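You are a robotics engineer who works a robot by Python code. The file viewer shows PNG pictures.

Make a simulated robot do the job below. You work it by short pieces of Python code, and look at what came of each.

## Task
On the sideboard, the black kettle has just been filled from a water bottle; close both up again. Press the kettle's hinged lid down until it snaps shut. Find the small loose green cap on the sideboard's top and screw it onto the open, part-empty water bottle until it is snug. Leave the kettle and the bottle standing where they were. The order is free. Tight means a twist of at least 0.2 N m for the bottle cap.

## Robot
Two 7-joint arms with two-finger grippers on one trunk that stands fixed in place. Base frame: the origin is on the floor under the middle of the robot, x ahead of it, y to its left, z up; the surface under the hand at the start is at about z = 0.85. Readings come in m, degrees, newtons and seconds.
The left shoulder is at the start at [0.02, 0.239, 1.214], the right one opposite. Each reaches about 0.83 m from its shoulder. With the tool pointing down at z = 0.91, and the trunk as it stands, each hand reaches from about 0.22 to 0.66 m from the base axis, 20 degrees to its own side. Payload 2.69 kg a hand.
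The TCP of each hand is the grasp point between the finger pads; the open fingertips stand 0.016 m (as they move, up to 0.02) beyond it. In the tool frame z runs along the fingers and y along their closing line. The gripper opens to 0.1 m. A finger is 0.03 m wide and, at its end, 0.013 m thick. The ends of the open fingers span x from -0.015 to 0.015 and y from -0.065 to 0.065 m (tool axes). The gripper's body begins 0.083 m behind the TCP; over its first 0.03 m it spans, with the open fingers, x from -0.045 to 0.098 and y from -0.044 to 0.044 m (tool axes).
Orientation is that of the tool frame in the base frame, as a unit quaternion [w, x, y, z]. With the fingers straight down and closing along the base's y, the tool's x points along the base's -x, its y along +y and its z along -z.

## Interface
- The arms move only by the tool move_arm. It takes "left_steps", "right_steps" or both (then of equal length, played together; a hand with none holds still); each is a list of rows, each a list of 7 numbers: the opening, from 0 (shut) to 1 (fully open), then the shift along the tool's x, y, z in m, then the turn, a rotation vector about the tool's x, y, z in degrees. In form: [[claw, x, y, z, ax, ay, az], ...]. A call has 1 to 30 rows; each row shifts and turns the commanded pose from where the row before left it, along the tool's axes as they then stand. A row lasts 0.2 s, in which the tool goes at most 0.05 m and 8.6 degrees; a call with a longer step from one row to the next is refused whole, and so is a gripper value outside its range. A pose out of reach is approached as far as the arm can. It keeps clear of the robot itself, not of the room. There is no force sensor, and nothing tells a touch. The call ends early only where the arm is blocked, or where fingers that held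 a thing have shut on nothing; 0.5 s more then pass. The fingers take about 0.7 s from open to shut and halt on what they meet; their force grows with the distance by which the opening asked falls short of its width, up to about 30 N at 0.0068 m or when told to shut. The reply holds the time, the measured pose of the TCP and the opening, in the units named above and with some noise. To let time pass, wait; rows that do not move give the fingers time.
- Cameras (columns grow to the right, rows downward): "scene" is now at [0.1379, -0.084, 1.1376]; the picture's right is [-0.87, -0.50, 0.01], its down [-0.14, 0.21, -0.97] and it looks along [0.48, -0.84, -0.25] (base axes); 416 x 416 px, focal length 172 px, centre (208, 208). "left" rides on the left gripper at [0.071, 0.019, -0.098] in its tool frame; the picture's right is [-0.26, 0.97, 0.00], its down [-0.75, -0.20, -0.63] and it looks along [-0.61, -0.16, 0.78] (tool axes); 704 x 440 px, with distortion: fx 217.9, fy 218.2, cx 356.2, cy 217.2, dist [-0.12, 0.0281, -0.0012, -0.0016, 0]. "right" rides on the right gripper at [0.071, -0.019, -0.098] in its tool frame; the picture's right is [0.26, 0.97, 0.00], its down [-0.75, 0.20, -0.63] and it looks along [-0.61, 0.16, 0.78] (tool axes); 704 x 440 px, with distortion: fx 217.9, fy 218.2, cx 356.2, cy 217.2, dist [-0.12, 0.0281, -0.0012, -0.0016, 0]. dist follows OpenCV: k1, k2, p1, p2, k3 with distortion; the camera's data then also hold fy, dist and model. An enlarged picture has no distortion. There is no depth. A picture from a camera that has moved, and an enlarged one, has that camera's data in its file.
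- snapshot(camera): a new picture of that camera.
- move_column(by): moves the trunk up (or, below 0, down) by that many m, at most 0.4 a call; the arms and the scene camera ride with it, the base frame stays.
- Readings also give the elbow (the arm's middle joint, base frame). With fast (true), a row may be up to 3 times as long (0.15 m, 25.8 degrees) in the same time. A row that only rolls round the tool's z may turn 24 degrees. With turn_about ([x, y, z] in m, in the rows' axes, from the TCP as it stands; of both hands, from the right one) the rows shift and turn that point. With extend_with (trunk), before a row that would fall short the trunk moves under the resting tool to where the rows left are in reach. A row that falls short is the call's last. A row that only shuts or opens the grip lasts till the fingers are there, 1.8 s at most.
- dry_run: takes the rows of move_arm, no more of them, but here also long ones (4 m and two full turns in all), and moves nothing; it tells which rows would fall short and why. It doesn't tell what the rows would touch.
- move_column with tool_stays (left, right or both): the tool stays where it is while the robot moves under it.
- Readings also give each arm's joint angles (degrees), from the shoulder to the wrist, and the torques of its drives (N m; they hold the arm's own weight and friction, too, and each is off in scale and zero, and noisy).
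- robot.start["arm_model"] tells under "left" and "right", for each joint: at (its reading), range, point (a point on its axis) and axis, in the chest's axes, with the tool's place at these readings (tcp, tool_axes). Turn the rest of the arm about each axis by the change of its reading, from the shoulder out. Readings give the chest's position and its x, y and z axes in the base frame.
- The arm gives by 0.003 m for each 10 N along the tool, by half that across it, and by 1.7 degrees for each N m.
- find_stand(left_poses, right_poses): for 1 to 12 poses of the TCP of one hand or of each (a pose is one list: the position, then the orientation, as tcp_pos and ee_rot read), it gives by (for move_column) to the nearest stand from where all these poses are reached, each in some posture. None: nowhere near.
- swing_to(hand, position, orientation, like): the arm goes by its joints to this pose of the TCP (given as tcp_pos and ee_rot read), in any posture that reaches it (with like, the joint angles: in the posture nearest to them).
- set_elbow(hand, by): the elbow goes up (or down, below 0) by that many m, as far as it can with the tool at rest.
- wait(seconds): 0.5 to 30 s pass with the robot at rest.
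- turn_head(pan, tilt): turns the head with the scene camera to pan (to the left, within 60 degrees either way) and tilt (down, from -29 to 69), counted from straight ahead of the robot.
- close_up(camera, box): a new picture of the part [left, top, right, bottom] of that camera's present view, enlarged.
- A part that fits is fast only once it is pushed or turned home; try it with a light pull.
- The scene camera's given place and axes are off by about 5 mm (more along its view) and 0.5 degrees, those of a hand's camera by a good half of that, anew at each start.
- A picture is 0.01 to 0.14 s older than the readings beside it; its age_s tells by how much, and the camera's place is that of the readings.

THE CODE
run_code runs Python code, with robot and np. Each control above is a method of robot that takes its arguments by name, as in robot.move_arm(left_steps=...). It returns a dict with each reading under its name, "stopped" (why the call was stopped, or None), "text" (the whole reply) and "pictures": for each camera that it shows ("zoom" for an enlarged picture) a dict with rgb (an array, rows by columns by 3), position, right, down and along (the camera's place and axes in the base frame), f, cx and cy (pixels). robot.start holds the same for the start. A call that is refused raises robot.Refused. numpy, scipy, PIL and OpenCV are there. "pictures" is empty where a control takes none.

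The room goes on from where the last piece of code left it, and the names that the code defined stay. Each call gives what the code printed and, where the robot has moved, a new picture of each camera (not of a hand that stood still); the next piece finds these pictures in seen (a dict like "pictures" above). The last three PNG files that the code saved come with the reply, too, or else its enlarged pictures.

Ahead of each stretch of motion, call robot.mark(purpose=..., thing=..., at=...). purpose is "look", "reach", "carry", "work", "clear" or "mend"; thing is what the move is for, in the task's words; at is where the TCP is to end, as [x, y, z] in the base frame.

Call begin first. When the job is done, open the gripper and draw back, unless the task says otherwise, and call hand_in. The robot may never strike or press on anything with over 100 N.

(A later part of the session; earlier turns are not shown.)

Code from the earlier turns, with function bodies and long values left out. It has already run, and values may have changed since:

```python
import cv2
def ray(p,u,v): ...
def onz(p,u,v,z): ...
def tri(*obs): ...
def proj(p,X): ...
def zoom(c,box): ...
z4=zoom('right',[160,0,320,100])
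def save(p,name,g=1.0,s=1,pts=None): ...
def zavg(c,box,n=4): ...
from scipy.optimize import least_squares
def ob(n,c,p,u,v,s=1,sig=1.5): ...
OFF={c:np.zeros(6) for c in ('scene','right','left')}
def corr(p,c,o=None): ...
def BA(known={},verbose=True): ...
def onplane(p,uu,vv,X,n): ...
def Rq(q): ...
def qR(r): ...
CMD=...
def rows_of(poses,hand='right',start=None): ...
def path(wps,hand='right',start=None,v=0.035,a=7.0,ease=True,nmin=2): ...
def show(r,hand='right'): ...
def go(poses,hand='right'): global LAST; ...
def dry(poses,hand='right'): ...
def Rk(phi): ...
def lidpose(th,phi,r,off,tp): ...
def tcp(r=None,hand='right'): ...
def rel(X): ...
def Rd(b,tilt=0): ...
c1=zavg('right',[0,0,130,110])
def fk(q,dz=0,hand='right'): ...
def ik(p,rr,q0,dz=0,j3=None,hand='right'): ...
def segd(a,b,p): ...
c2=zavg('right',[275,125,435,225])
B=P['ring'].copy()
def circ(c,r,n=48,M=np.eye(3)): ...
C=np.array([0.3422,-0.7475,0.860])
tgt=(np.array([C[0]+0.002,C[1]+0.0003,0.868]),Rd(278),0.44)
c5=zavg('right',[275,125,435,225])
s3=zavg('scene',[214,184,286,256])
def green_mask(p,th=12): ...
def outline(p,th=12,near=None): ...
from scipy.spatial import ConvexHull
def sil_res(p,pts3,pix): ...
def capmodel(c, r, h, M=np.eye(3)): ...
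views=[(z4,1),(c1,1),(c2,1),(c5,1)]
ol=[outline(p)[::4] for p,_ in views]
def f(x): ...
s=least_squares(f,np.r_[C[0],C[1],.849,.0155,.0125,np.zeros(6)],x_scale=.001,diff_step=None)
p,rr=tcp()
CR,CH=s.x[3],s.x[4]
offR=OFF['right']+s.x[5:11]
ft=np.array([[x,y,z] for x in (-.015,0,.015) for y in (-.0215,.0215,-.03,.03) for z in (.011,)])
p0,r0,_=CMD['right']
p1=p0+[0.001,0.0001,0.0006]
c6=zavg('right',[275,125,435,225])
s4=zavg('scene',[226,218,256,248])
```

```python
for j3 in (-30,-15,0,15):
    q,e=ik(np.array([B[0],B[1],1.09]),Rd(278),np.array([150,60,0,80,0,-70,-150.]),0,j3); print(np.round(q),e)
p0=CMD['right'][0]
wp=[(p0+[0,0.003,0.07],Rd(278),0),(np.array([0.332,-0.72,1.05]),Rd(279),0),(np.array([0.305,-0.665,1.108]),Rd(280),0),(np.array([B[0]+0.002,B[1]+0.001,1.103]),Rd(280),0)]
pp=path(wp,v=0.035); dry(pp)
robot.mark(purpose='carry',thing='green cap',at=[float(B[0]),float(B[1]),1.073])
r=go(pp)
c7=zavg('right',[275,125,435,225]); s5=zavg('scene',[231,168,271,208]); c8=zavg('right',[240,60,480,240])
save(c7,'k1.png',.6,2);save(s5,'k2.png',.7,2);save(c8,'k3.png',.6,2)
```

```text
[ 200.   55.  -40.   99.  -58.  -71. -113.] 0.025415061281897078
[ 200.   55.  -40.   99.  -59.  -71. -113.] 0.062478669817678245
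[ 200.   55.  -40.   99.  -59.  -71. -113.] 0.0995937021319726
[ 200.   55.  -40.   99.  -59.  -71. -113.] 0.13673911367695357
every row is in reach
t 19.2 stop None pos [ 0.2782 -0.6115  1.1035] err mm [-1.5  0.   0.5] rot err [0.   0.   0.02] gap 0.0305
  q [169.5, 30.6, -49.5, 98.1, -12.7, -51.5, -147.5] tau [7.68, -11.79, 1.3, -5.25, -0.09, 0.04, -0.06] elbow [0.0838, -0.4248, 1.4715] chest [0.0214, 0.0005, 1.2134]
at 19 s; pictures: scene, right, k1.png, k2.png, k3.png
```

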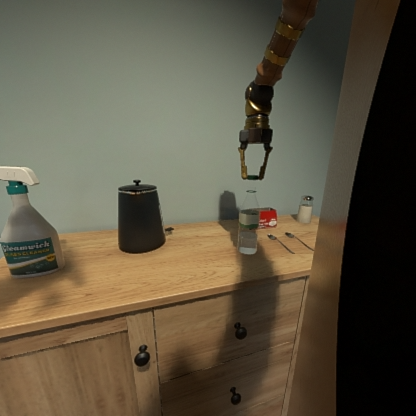

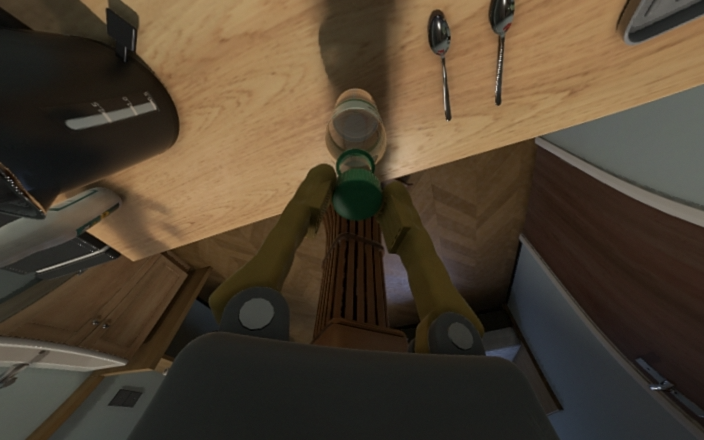

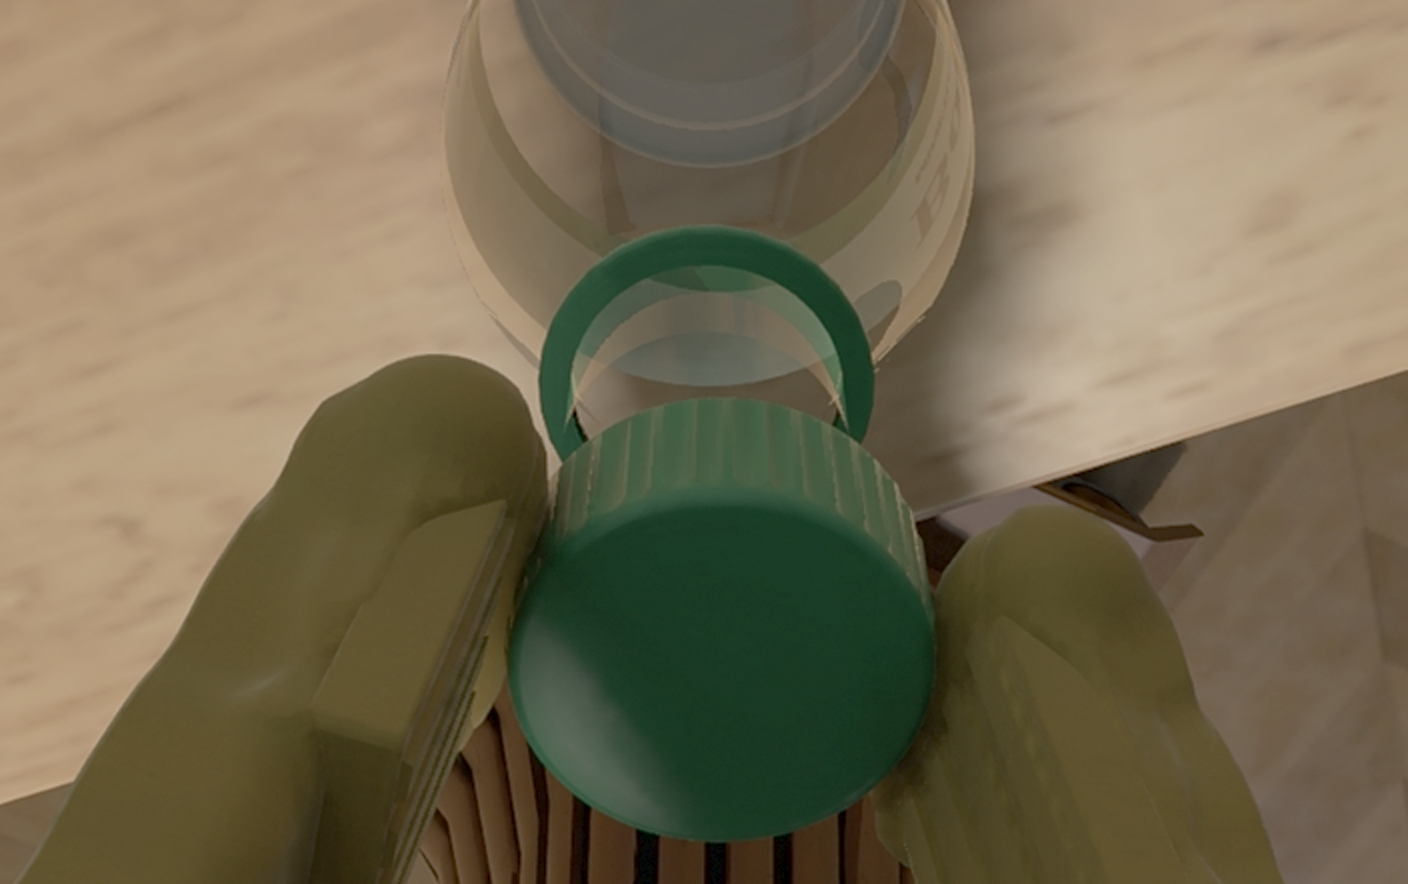

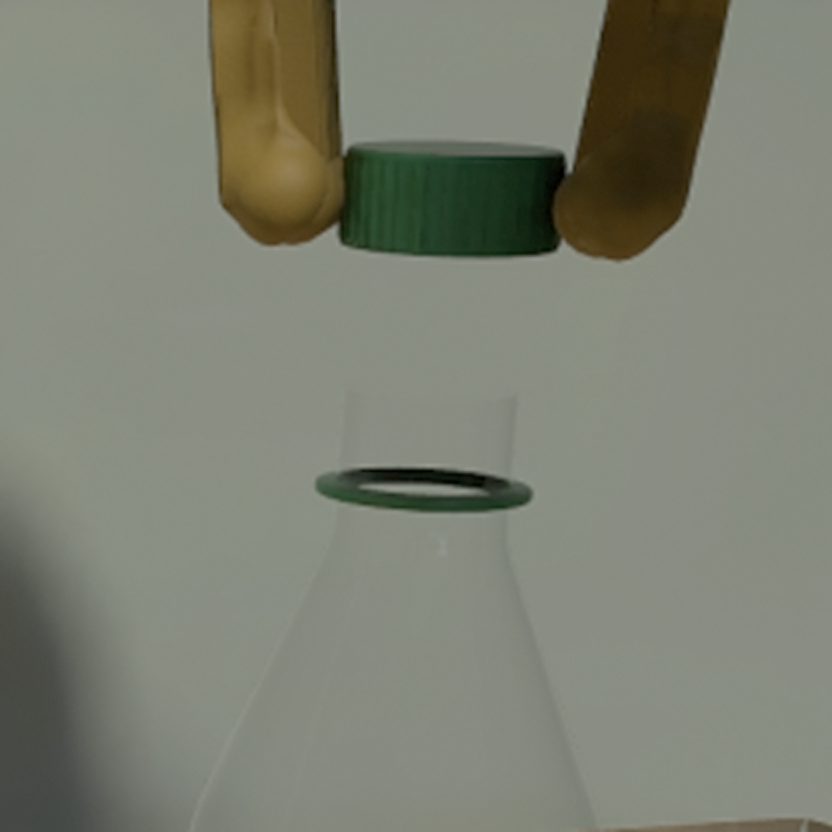

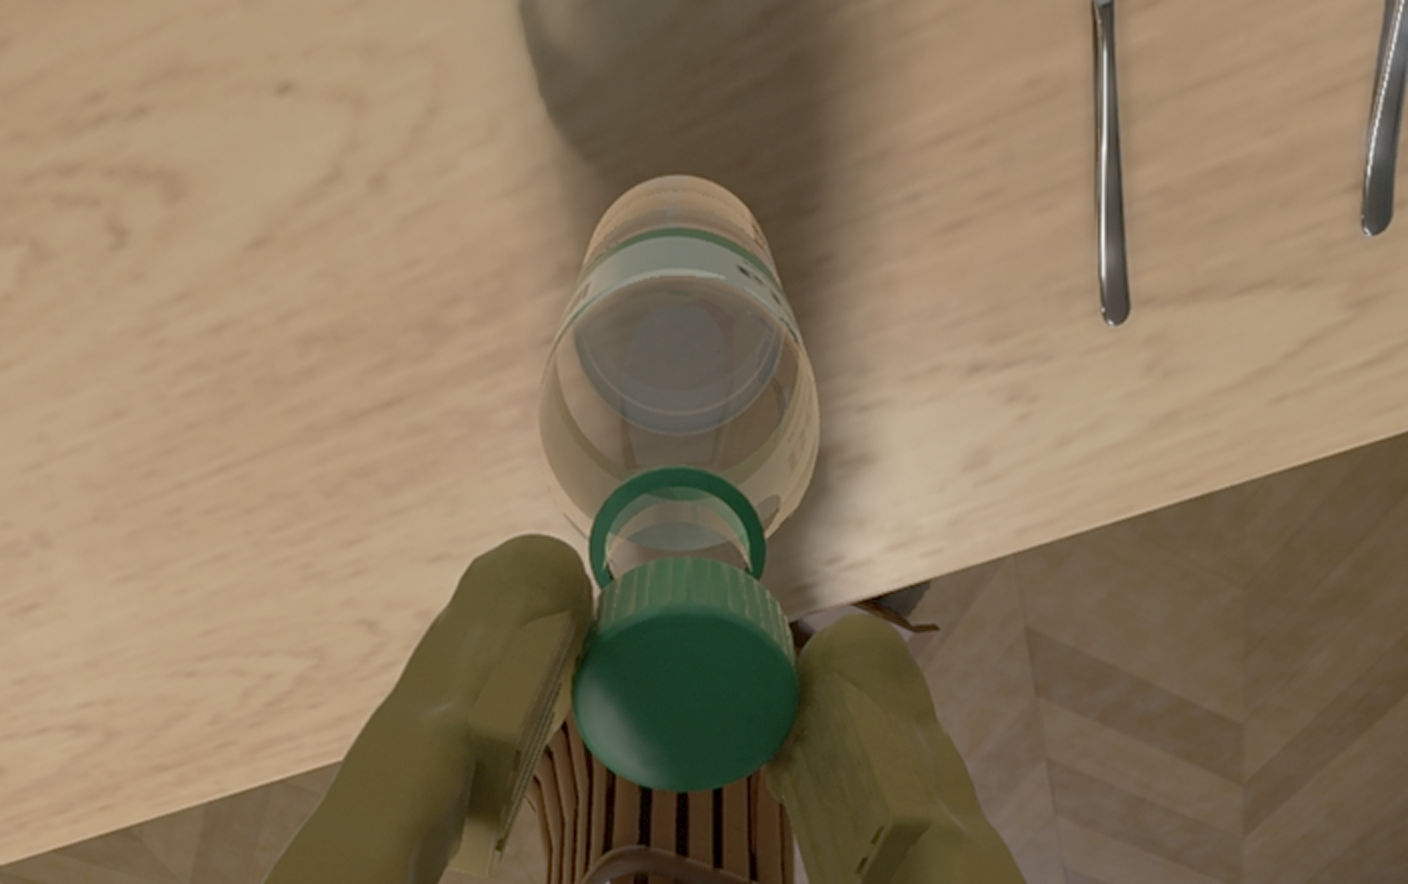

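```python
def green_edges(p,th=5.0):
    im=cv2.GaussianBlur(np.asarray(p['rgb']).astype(float),(0,0),0.7)
    m=((im[...,1]-im[...,0])/(im.sum(2)+10)*100>th).astype(np.uint8)
    cs,_=cv2.findContours(m,cv2.RETR_EXTERNAL,cv2.CHAIN_APPROX_NONE)
    return [c[:,0].astype(float) for c in sorted(cs,key=cv2.contourArea,reverse=True)[:3]]
e=green_edges(c7,-1.5)[0]
ringpx=e[e[:,1]<205][::3]
cappx=np.array([(722,397),(660,404),(785,406),(600,434),(850,438),(508,652),(936,650),(722,841),(560,776),(880,779),(630,826),(815,824)])/2
es=green_edges(s5,5.5); es=sorted(es[:2],key=lambda c:c[:,1].mean()); scap,sring=es[0][::3],es[1][::3]
p,rr=tcp()
def torus(c,r,t=0.0011): return np.vstack([circ(c+[0,0,t*np.sin(a)],r-t+t*np.cos(a),90) for a in np.radians([-90,-45,0,45,90])])
def f(x):
    pr=corr(c7,'right'); ps=corr(s5,'scene',OFF['scene']+np.r_[x[9:11],np.zeros(4)])
    cm=capmodel(x[:3],x[3],x[4]); tm=torus(x[5:8],x[8])
    return np.concatenate([sil_res(pr,cm,cappx),sil_res(pr,tm,ringpx)*.4,(sil_res(ps,cm,scap)+.4)*.4,(sil_res(ps,tm,sring)+.4)*.4,[(p[2]-x[2]-.0205)/.0003]])
s=least_squares(f,np.r_[p-[0,0,.02],.0155,.014,B,.015,0,0],x_scale=.001,loss='soft_l1'); x=s.x; print(x,s.cost)
print('cap in tool',rr.inv().apply(x[:3]-p),'ring-cap',x[5:8]-x[:3])
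offS=OFF['scene']+np.r_[x[9:11],np.zeros(4)]
print('mouth',onplane(corr(s5,'scene',offS),432/2,388/2,x[5:8],np.array([.26,-.966,0])))
pts=np.vstack([capmodel(x[:3],x[3],x[4])[::2],circ(x[5:8],x[8]),circ(x[5:8]+[0,0,.0137],.012)]+[circ(np.r_[x[5:7],zz],.0315) for zz in (.852,.9044,.975)])
save(corr(c7,'right'),'k1.png',.6,2,pts);save(corr(s5,'scene',offS),'k2.png',.7,2,pts);save(corr(c8,'right'),'k3.png',.6,2,pts)
```

```text
[ 0.2786 -0.6159  1.0882  0.0148  0.0129  0.279  -0.6141  1.0531  0.0147
  0.0011 -0.0075] 131.28613152544716
cap in tool [0.0044 0.0003 0.0153] ring-cap [ 0.0004  0.0017 -0.0351]
mouth [ 0.2784 -0.6143  1.068 ]
at 19 s; pictures: k1.png, k2.png, k3.png
```

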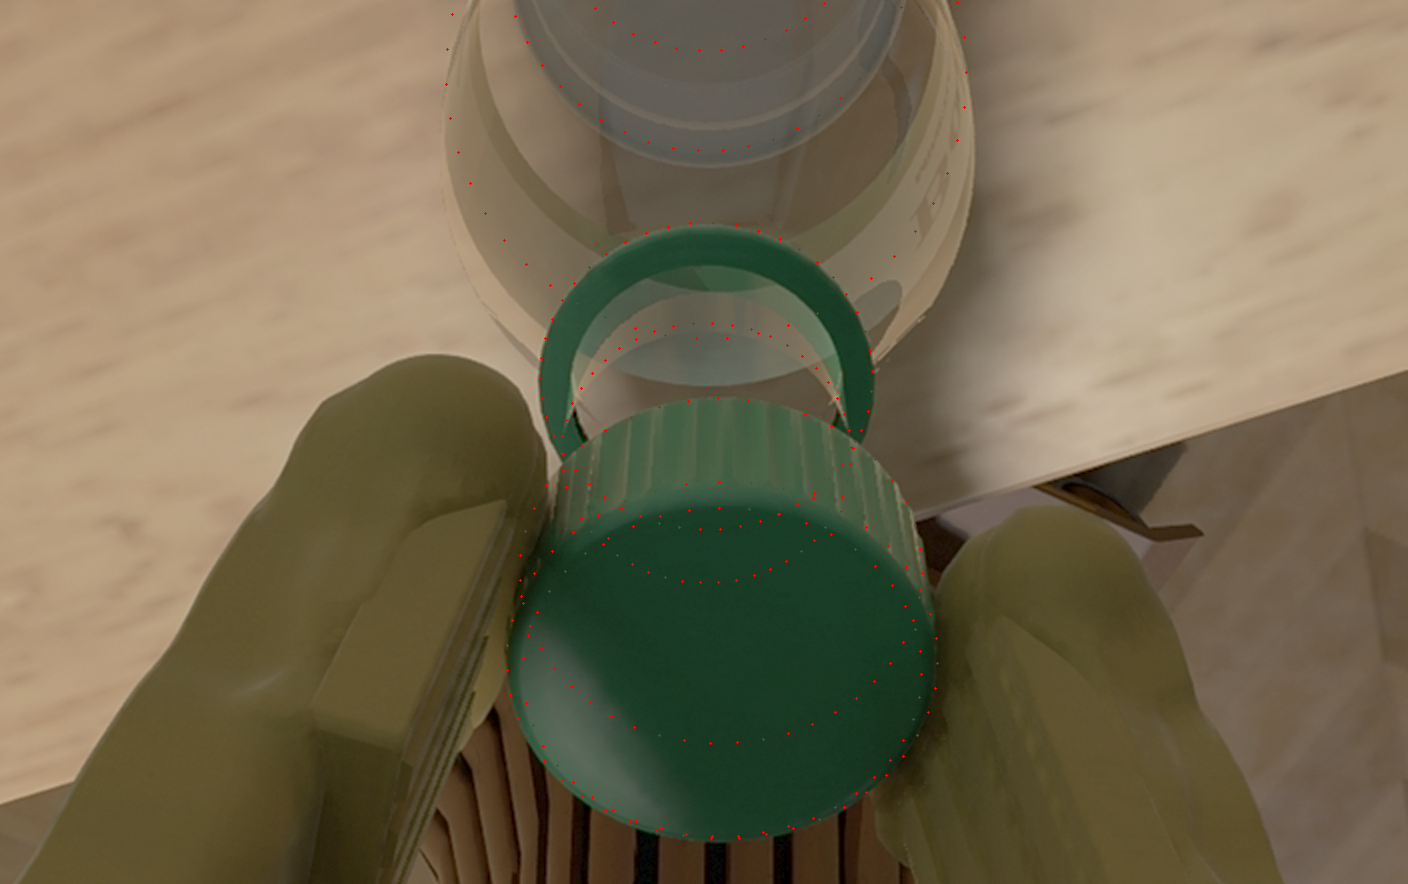

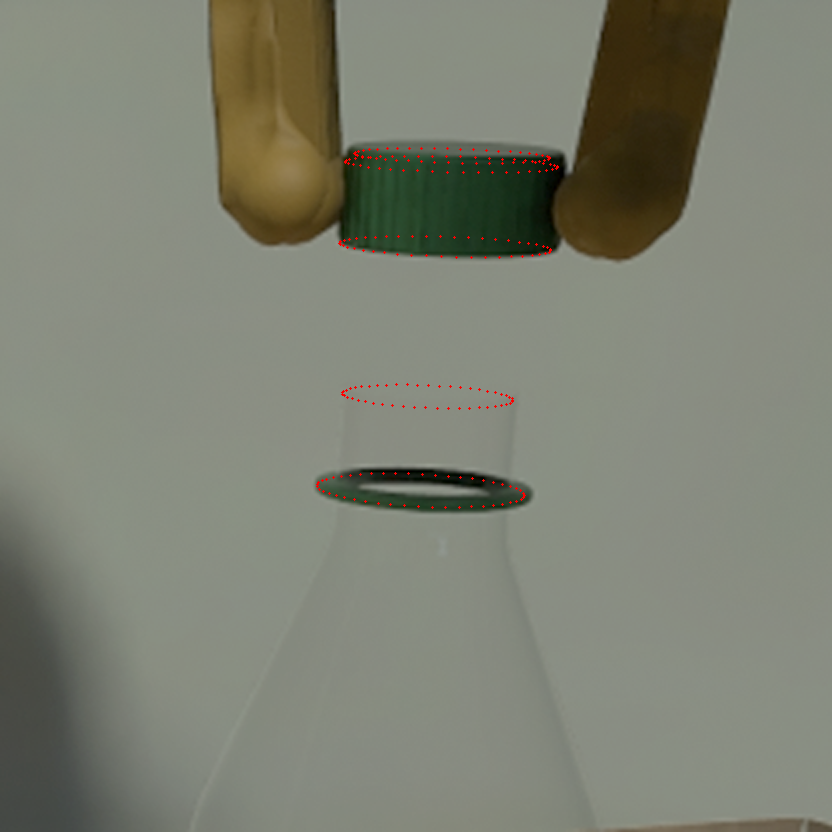

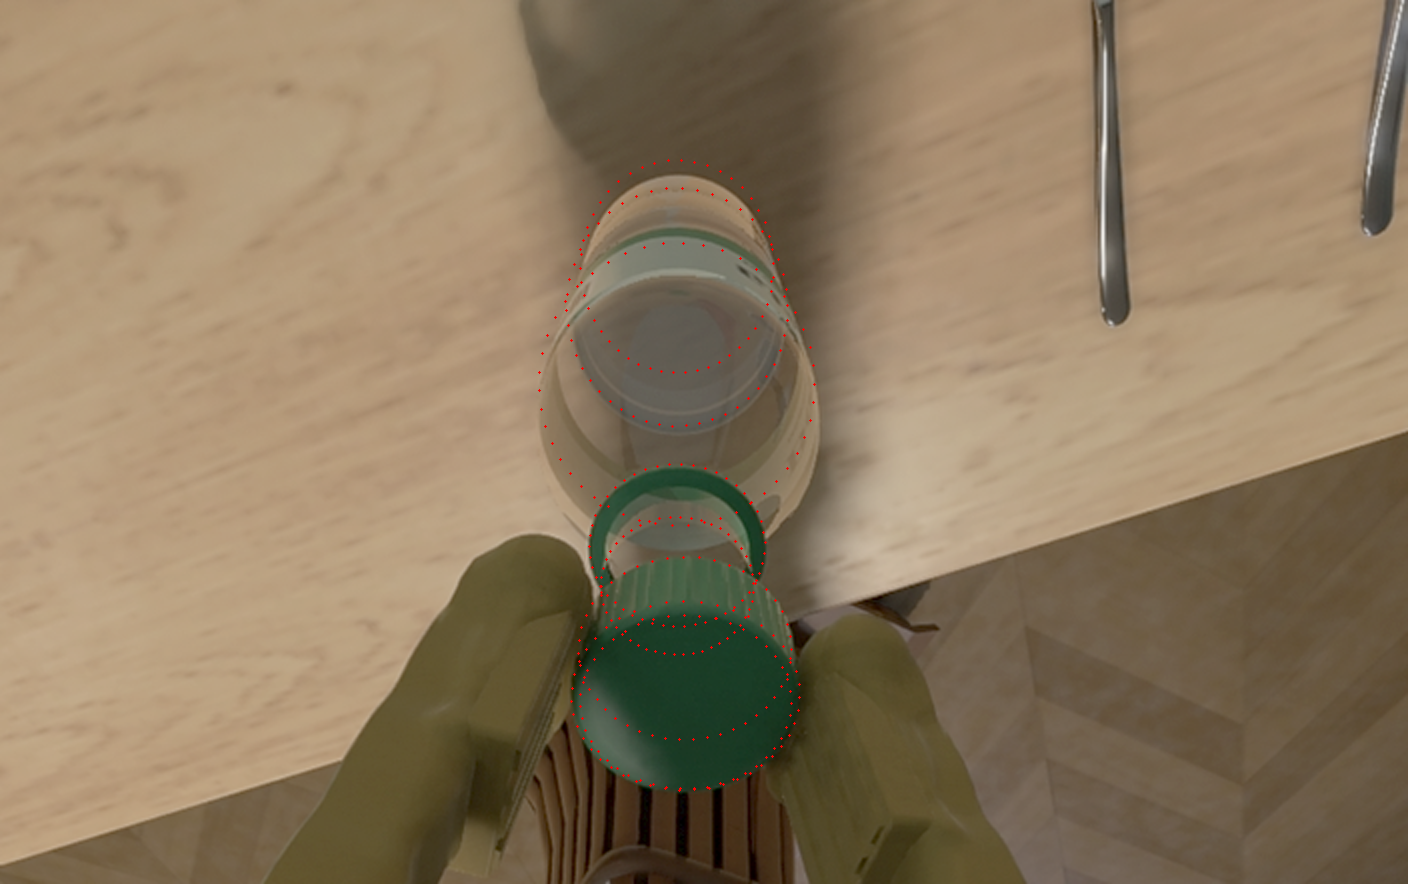

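```python
scap=np.array([(346,165),(341,235),(567,165),(560,245),(450,257),(455,140),(400,141),(510,143),(400,254),(500,257)])/2
sring=np.array([(315,485),(534,494),(425,467),(425,512),(370,469),(480,472),(370,508),(480,511)])/2
def f(x):
    pr=corr(c7,'right'); ps=corr(s5,'scene',OFF['scene']+np.r_[x[9:11],np.zeros(4)])
    cm=capmodel(x[:3],x[3],x[4]); tm=torus(x[5:8],x[8])
    return np.concatenate([sil_res(pr,cm,cappx),np.clip(sil_res(pr,tm,ringpx)-.5,-3,3)*.3,sil_res(ps,cm,scap),sil_res(ps,tm,sring),[(p[2]-x[2]-.0203)/.00005]])
x0=np.r_[p-[0,0,.0203],.0155,.014,.2783,-.610,1.0475,.015,0,0]
s=least_squares(f,x0,x_scale=.001); x=s.x; print(x,s.cost)
print('cap in tool',rr.inv().apply(x[:3]-p),'ring-cap',x[5:8]-x[:3])
offS=OFF['scene']+np.r_[x[9:11],np.zeros(4)]
print('mouth',onplane(corr(s5,'scene',offS),432/2,388/2,x[5:8],np.array([.26,-.966,0])))
CR,CH=x[3],x[4]; RING=x[5:8].copy(); CAPT=rr.inv().apply(x[:3]-p)
pts=np.vstack([capmodel(x[:3],x[3],x[4])[::2],circ(x[5:8],x[8]),circ(x[5:8]+[0,0,.0147],.012)]+[circ(np.r_[x[5:7],zz],.0305) for zz in (.852,.9044,.979)])
s6=zavg('scene',[208,174,290,256])
save(corr(c7,'right'),'k1.png',.6,2,pts);save(corr(s6,'scene',offS),'k2.png',.7,2,pts);save(corr(c8,'right'),'k3.png',.6,2,pts)
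```

```text
[ 0.2774 -0.6132  1.0832  0.0152  0.014   0.2779 -0.6118  1.0482  0.0153
  0.0005 -0.0022] 7.1895129630316115
cap in tool [0.0016 0.0011 0.0203] ring-cap [ 0.0006  0.0015 -0.035 ]
mouth [ 0.2779 -0.6118  1.063 ]
at 19 s; pictures: k1.png, k2.png, k3.png
```

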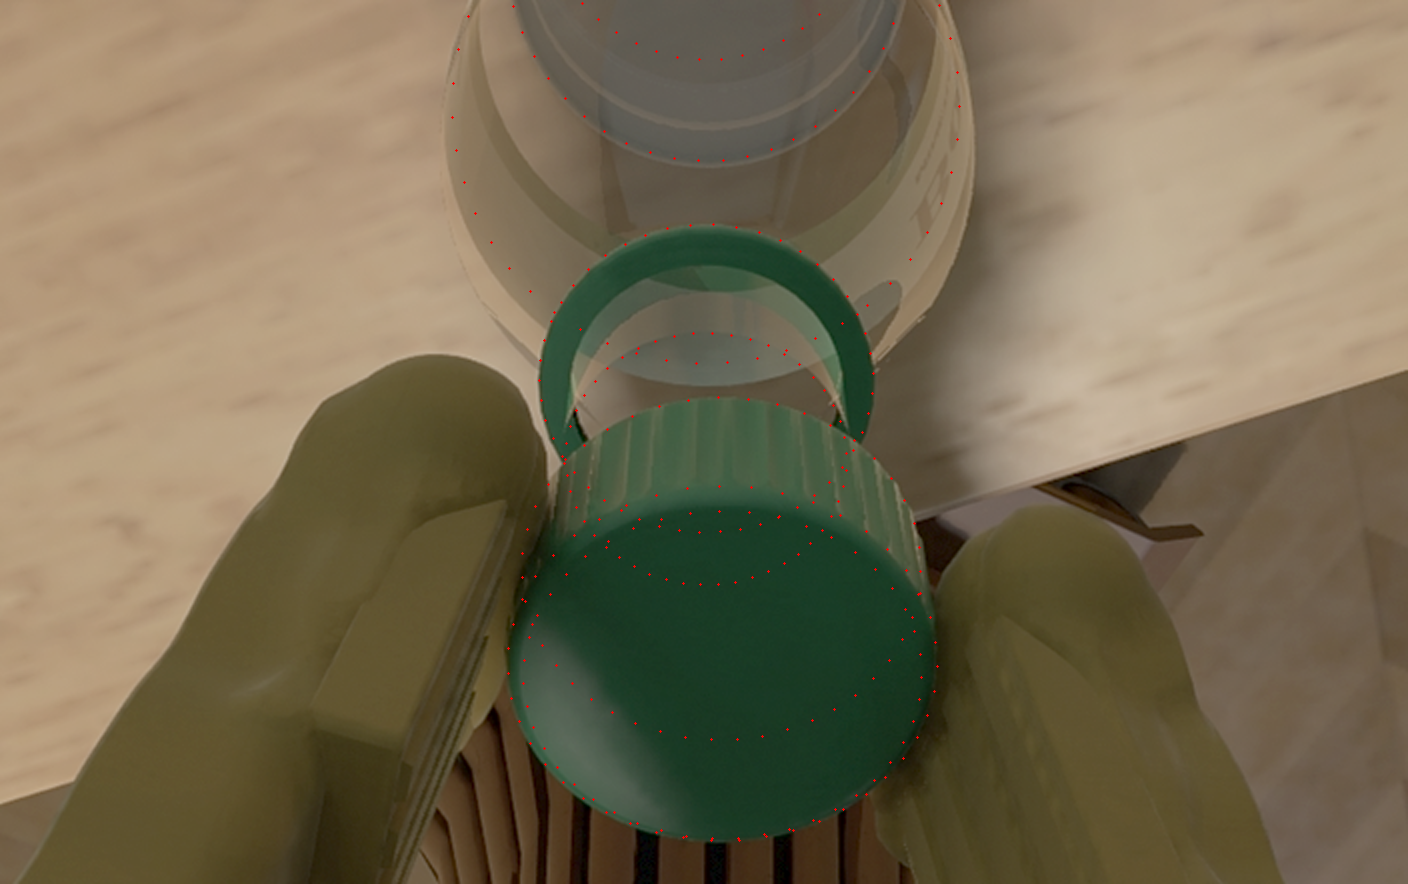

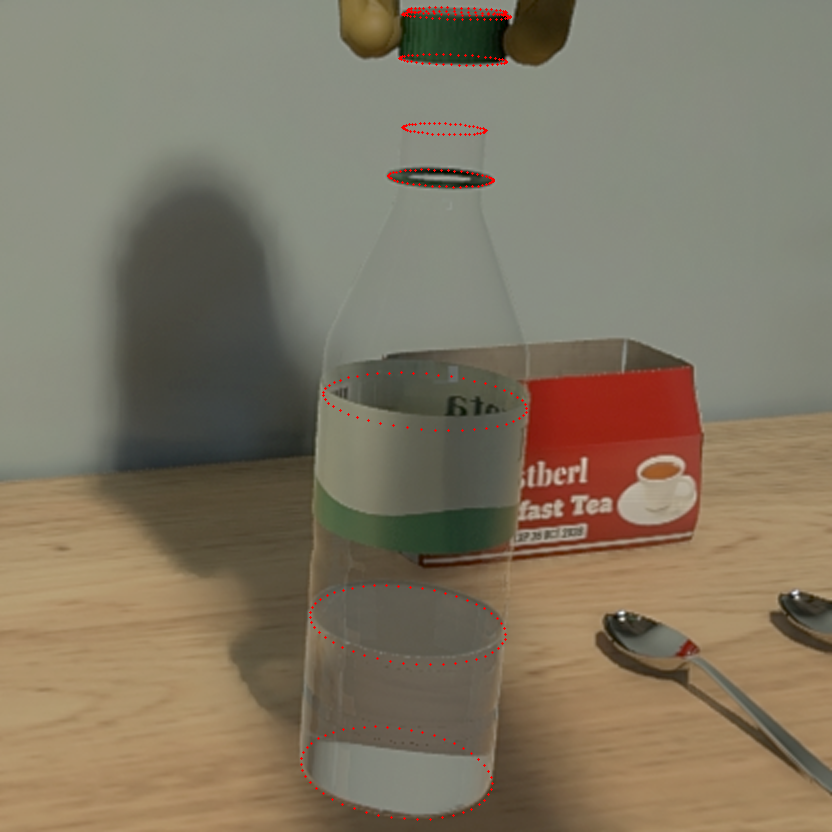

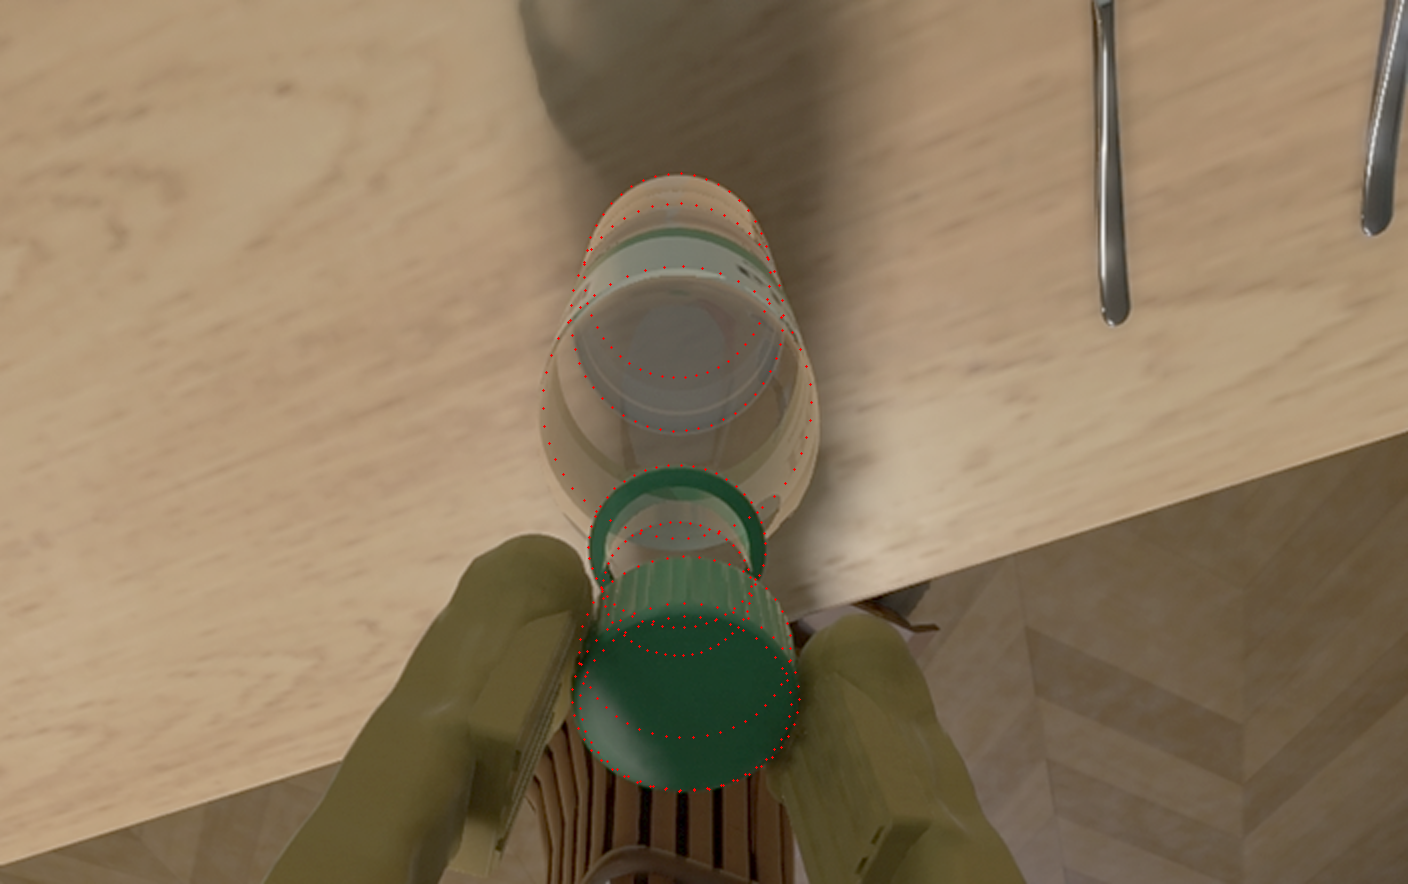

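```python
p0,r0,_=CMD['right']; ECC=np.array([0.0010,0.0002,0])
AX=p0+r0.apply(ECC)+[0.0006,0.0015,0]   # commanded place of the cap's axis
def sp(b,z,c=0.0): return (np.r_[AX[:2],z]-Rd(b).apply(ECC),Rd(b),c)
pp=path([sp(293,1.088),sp(296,1.075)],v=0.007,a=6); print(len(pp)); dry(pp)
r=go(pp)
def look():
    global c9,s7,s8
    c9=zavg('right',[255,85,455,235],2); s7=zavg('scene',[231,168,271,208],3); s8=zavg('scene',[208,174,290,256],3)
    save(c9,'k1.png',.6,1);save(s7,'k2.png',.7,2);save(s8,'k3.png',.7,2)
look()
```

```text
6
every row is in reach
t 20.7 stop None pos [ 0.2786 -0.6104  1.075 ] err mm [-1.4 -0.3  0. ] rot err [ 0.1  -0.06  0.01] gap 0.0305
  q [170.7, 34.9, -47.7, 99.9, -19.3, -48.1, -158.0] tau [7.48, -11.77, 2.43, -4.59, -0.13, -0.09, -0.06] elbow [0.0806, -0.4376, 1.4615] chest [0.0213, 0.0007, 1.2135]
at 21 s; pictures: scene, right, k1.png, k2.png, k3.png
```

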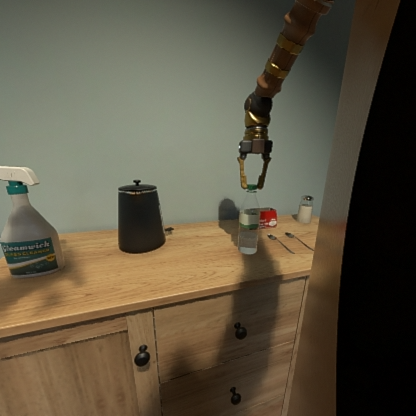

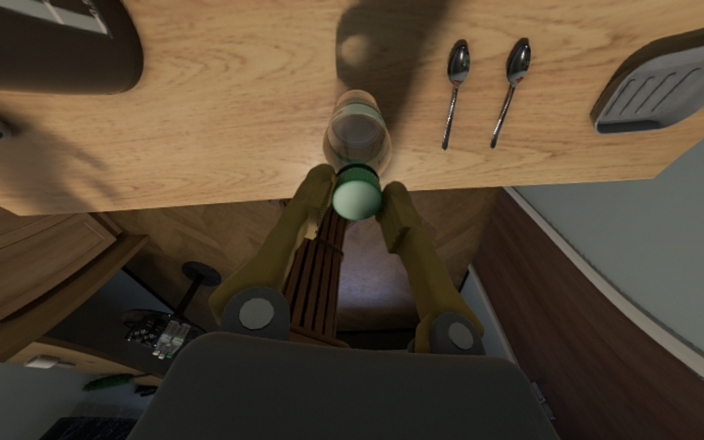

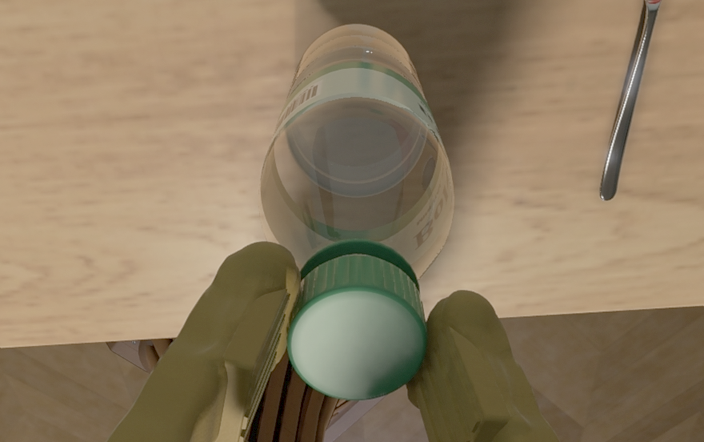

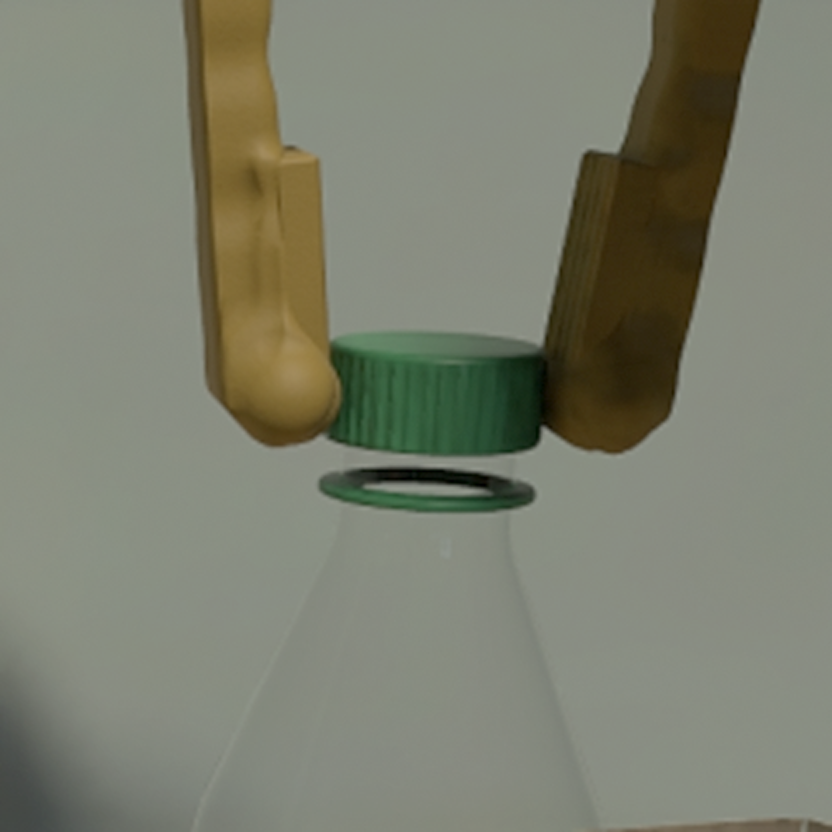

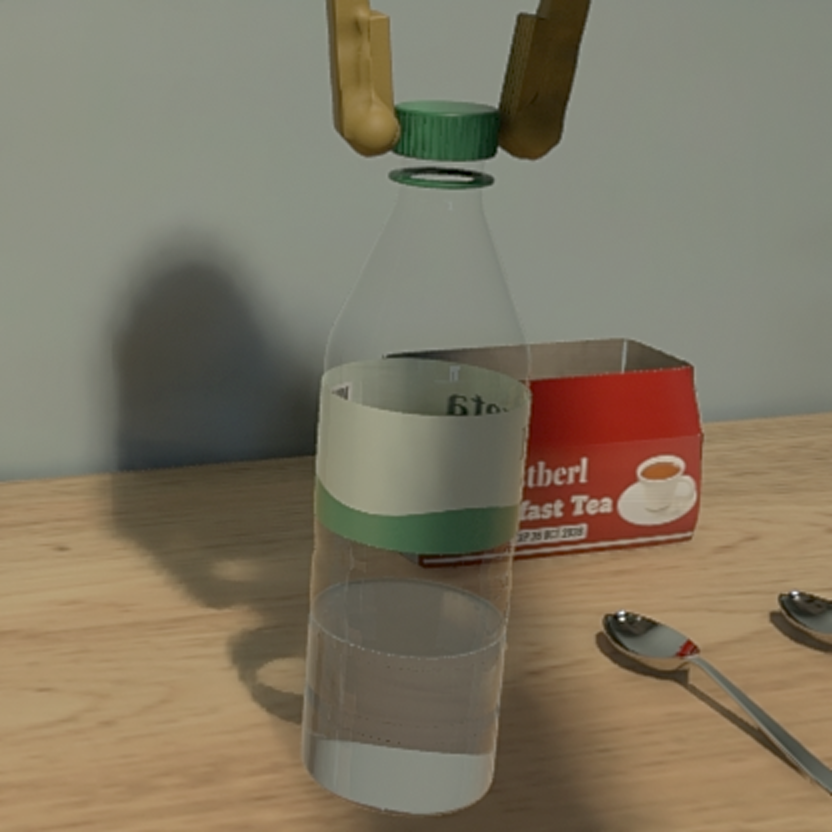

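```python
robot.mark(purpose='work',thing='green cap',at=[0.278,-0.611,1.071])
AX[0]+=0.0003
pp=[sp(296,1.0735),sp(296,1.072)]+[sp(296-8.4*i,1.072-0.00012*i) for i in range(1,9)]
r=go(pp); BRG=296-8.4*8; ZC=1.072-0.00096
look()
```

```text
t 23.2 stop None pos [ 0.2796 -0.6101  1.0737] err mm [-1.8  0.3  2.7] rot err [ 0.21  0.09 -0.38] gap 0.0305
  q [158.2, 26.3, -53.8, 99.7, 5.7, -46.2, -111.0] tau [7.01, -8.98, -0.2, -3.12, 0.05, 0.02, 0.03] elbow [0.1419, -0.4041, 1.4638] chest [0.0211, 0.0012, 1.2132]
at 23 s; pictures: scene, right, k1.png, k2.png, k3.png
```

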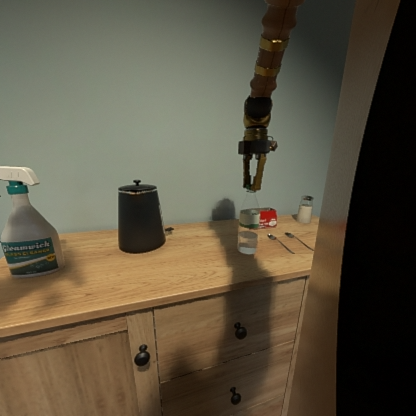

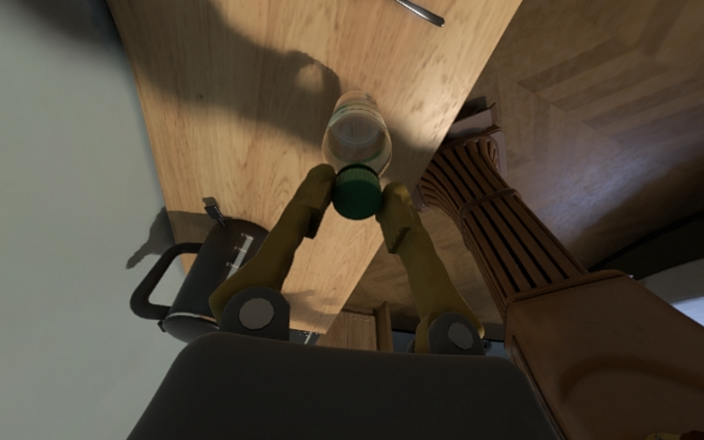

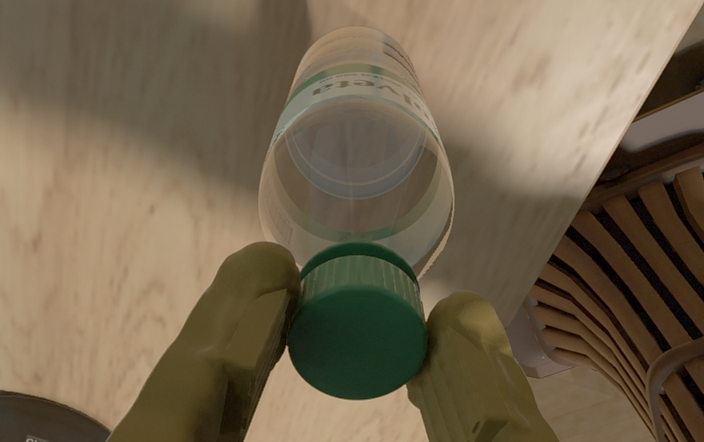

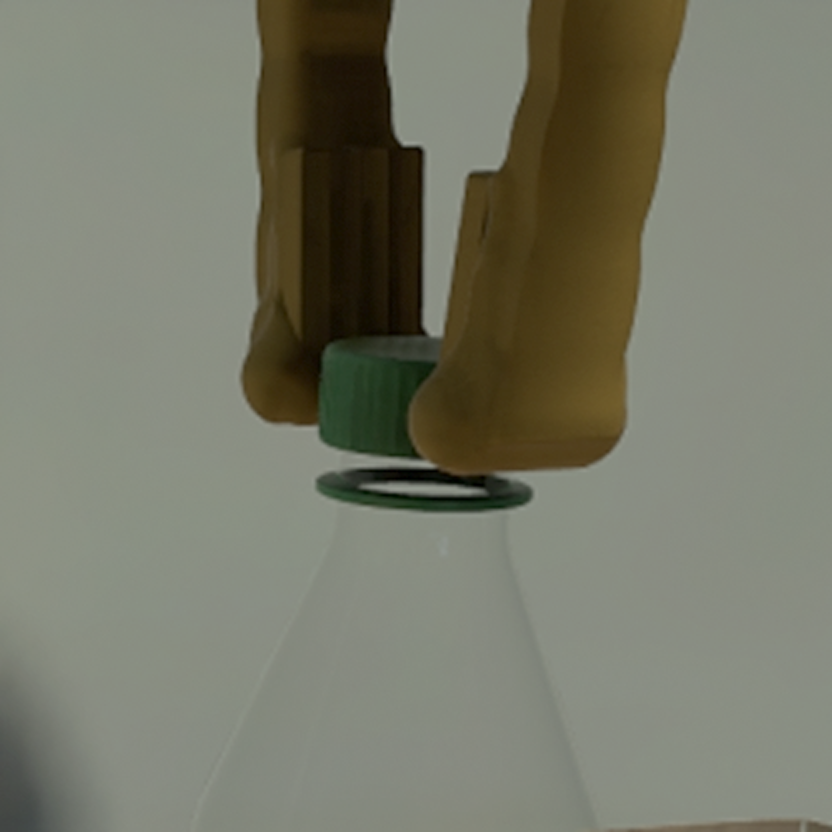

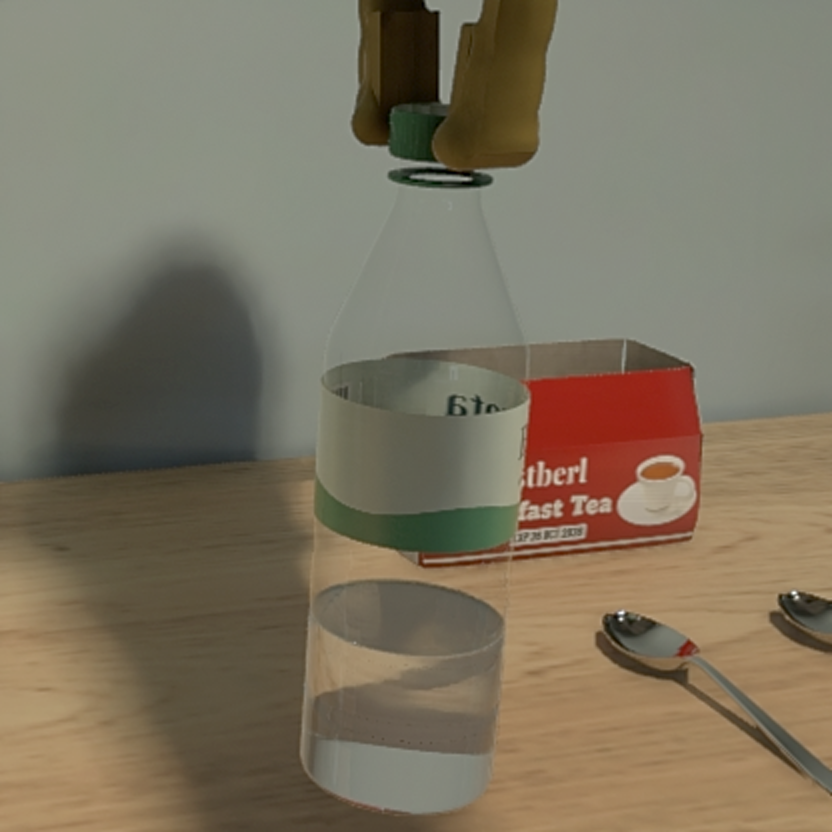

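```python
def screw(deg,dz=None,step=8.4):
    global BRG,ZC
    if dz is None: dz=-0.003*deg/360
    n=int(np.ceil(abs(deg)/step))
    r=go([sp(BRG-deg*i/n,ZC+dz*i/n) for i in range(1,n+1)]); BRG-=deg; ZC+=dz; print('turned',296-BRG,'ZC',ZC); return r
try:
    r=screw(176,step=16)
except robot.Refused as e:
    print(e); r=screw(176)
look()
```

```text
t 25.9 stop None pos [ 0.2766 -0.6116  1.0717] err mm [-3.2  0.1  2.1] rot err [-0.05 -0.15 -0.28] gap 0.0305
  q [125.8, 11.8, -75.5, 99.6, 56.9, -65.8, 27.4] tau [10.09, -4.72, -4.5, -2.37, -0.09, -0.07, 0.07] elbow [0.2776, -0.3341, 1.3889] chest [0.0213, 0.0012, 1.2132]
turned 243.2 ZC 1.0695733333333333
at 26 s; pictures: scene, right, k1.png, k2.png, k3.png
```

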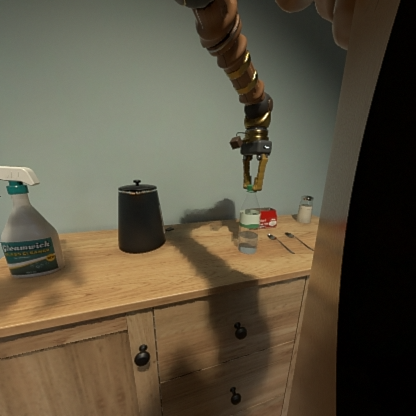

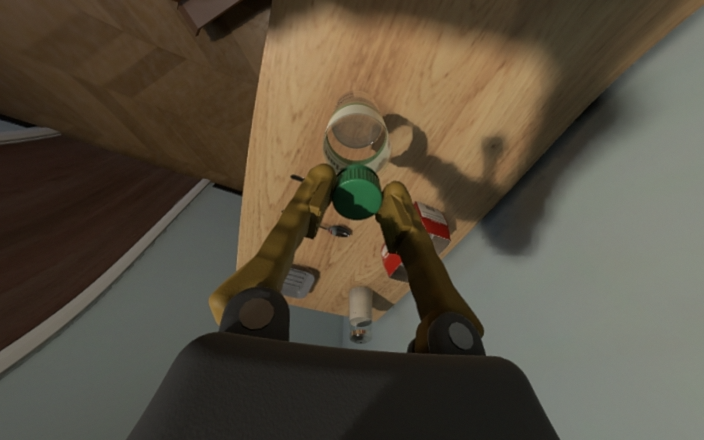

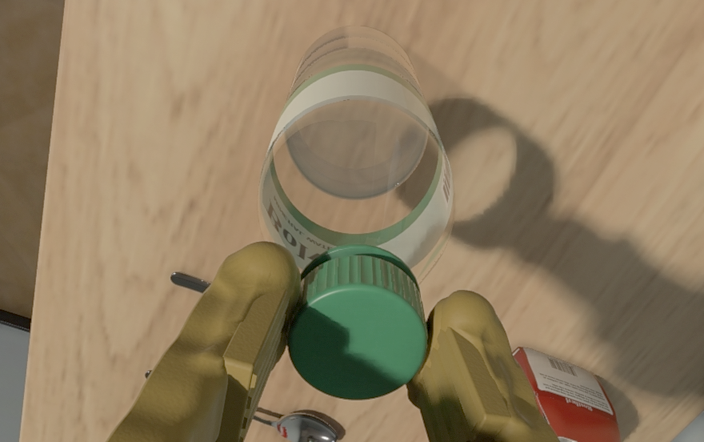

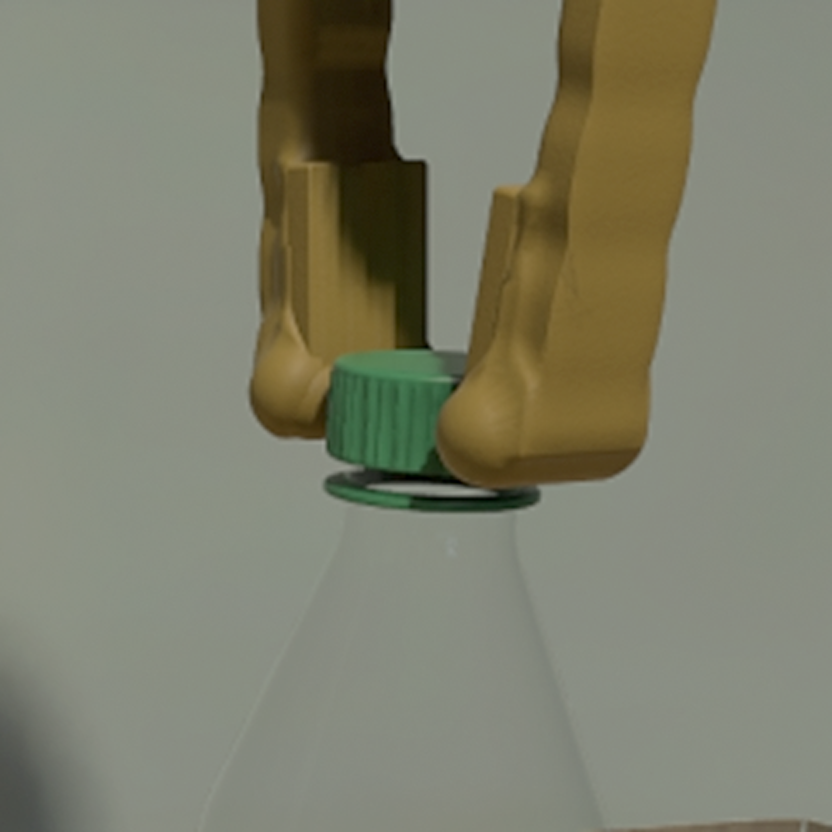

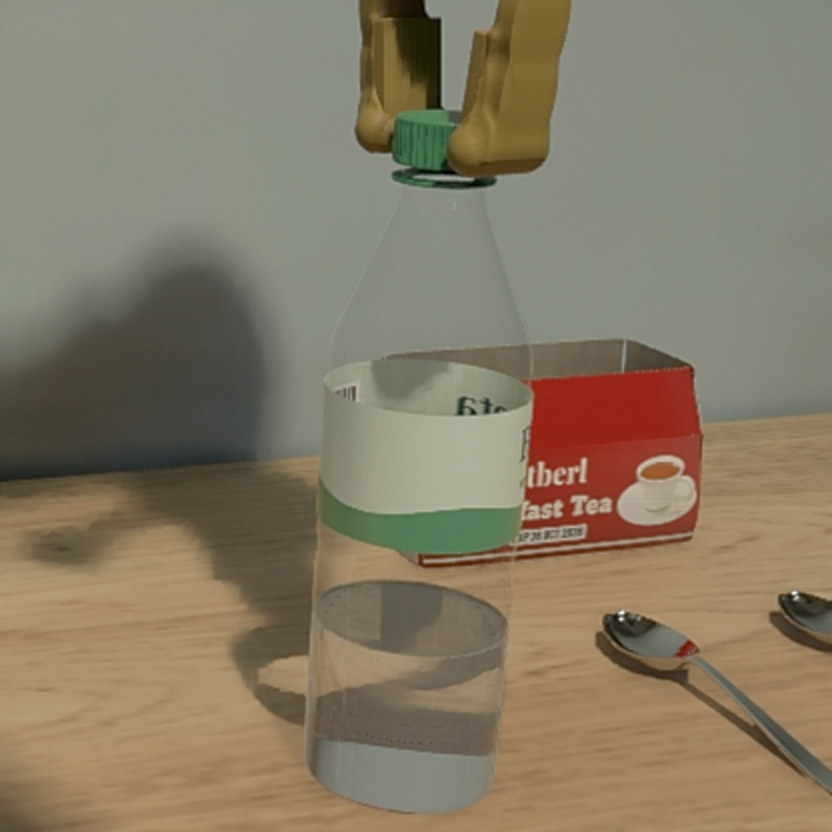

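```python
AX[0]+=0.0005
r=screw(60,dz=-0.003,step=15)
if r['right_joint torques'][6]<0.16 and not r['stopped']:
    r=screw(45,dz=-0.0005,step=15)
look()
```

```text
t 27.5 stop None pos [ 0.2768 -0.6096  1.0724] err mm [-3.3  1.1  5.8] rot err [-0.01 -0.11 -0.2 ] gap 0.0305
  q [116.5, 9.9, -82.0, 99.7, 66.3, -74.5, 82.5] tau [9.17, -1.77, -3.14, -1.38, 0.01, 0.08, 0.16] elbow [0.2986, -0.3236, 1.3491] chest [0.0198, 0.0007, 1.2131]
turned 303.2 ZC 1.0665733333333334
at 28 s; pictures: scene, right, k1.png, k2.png, k3.png
```

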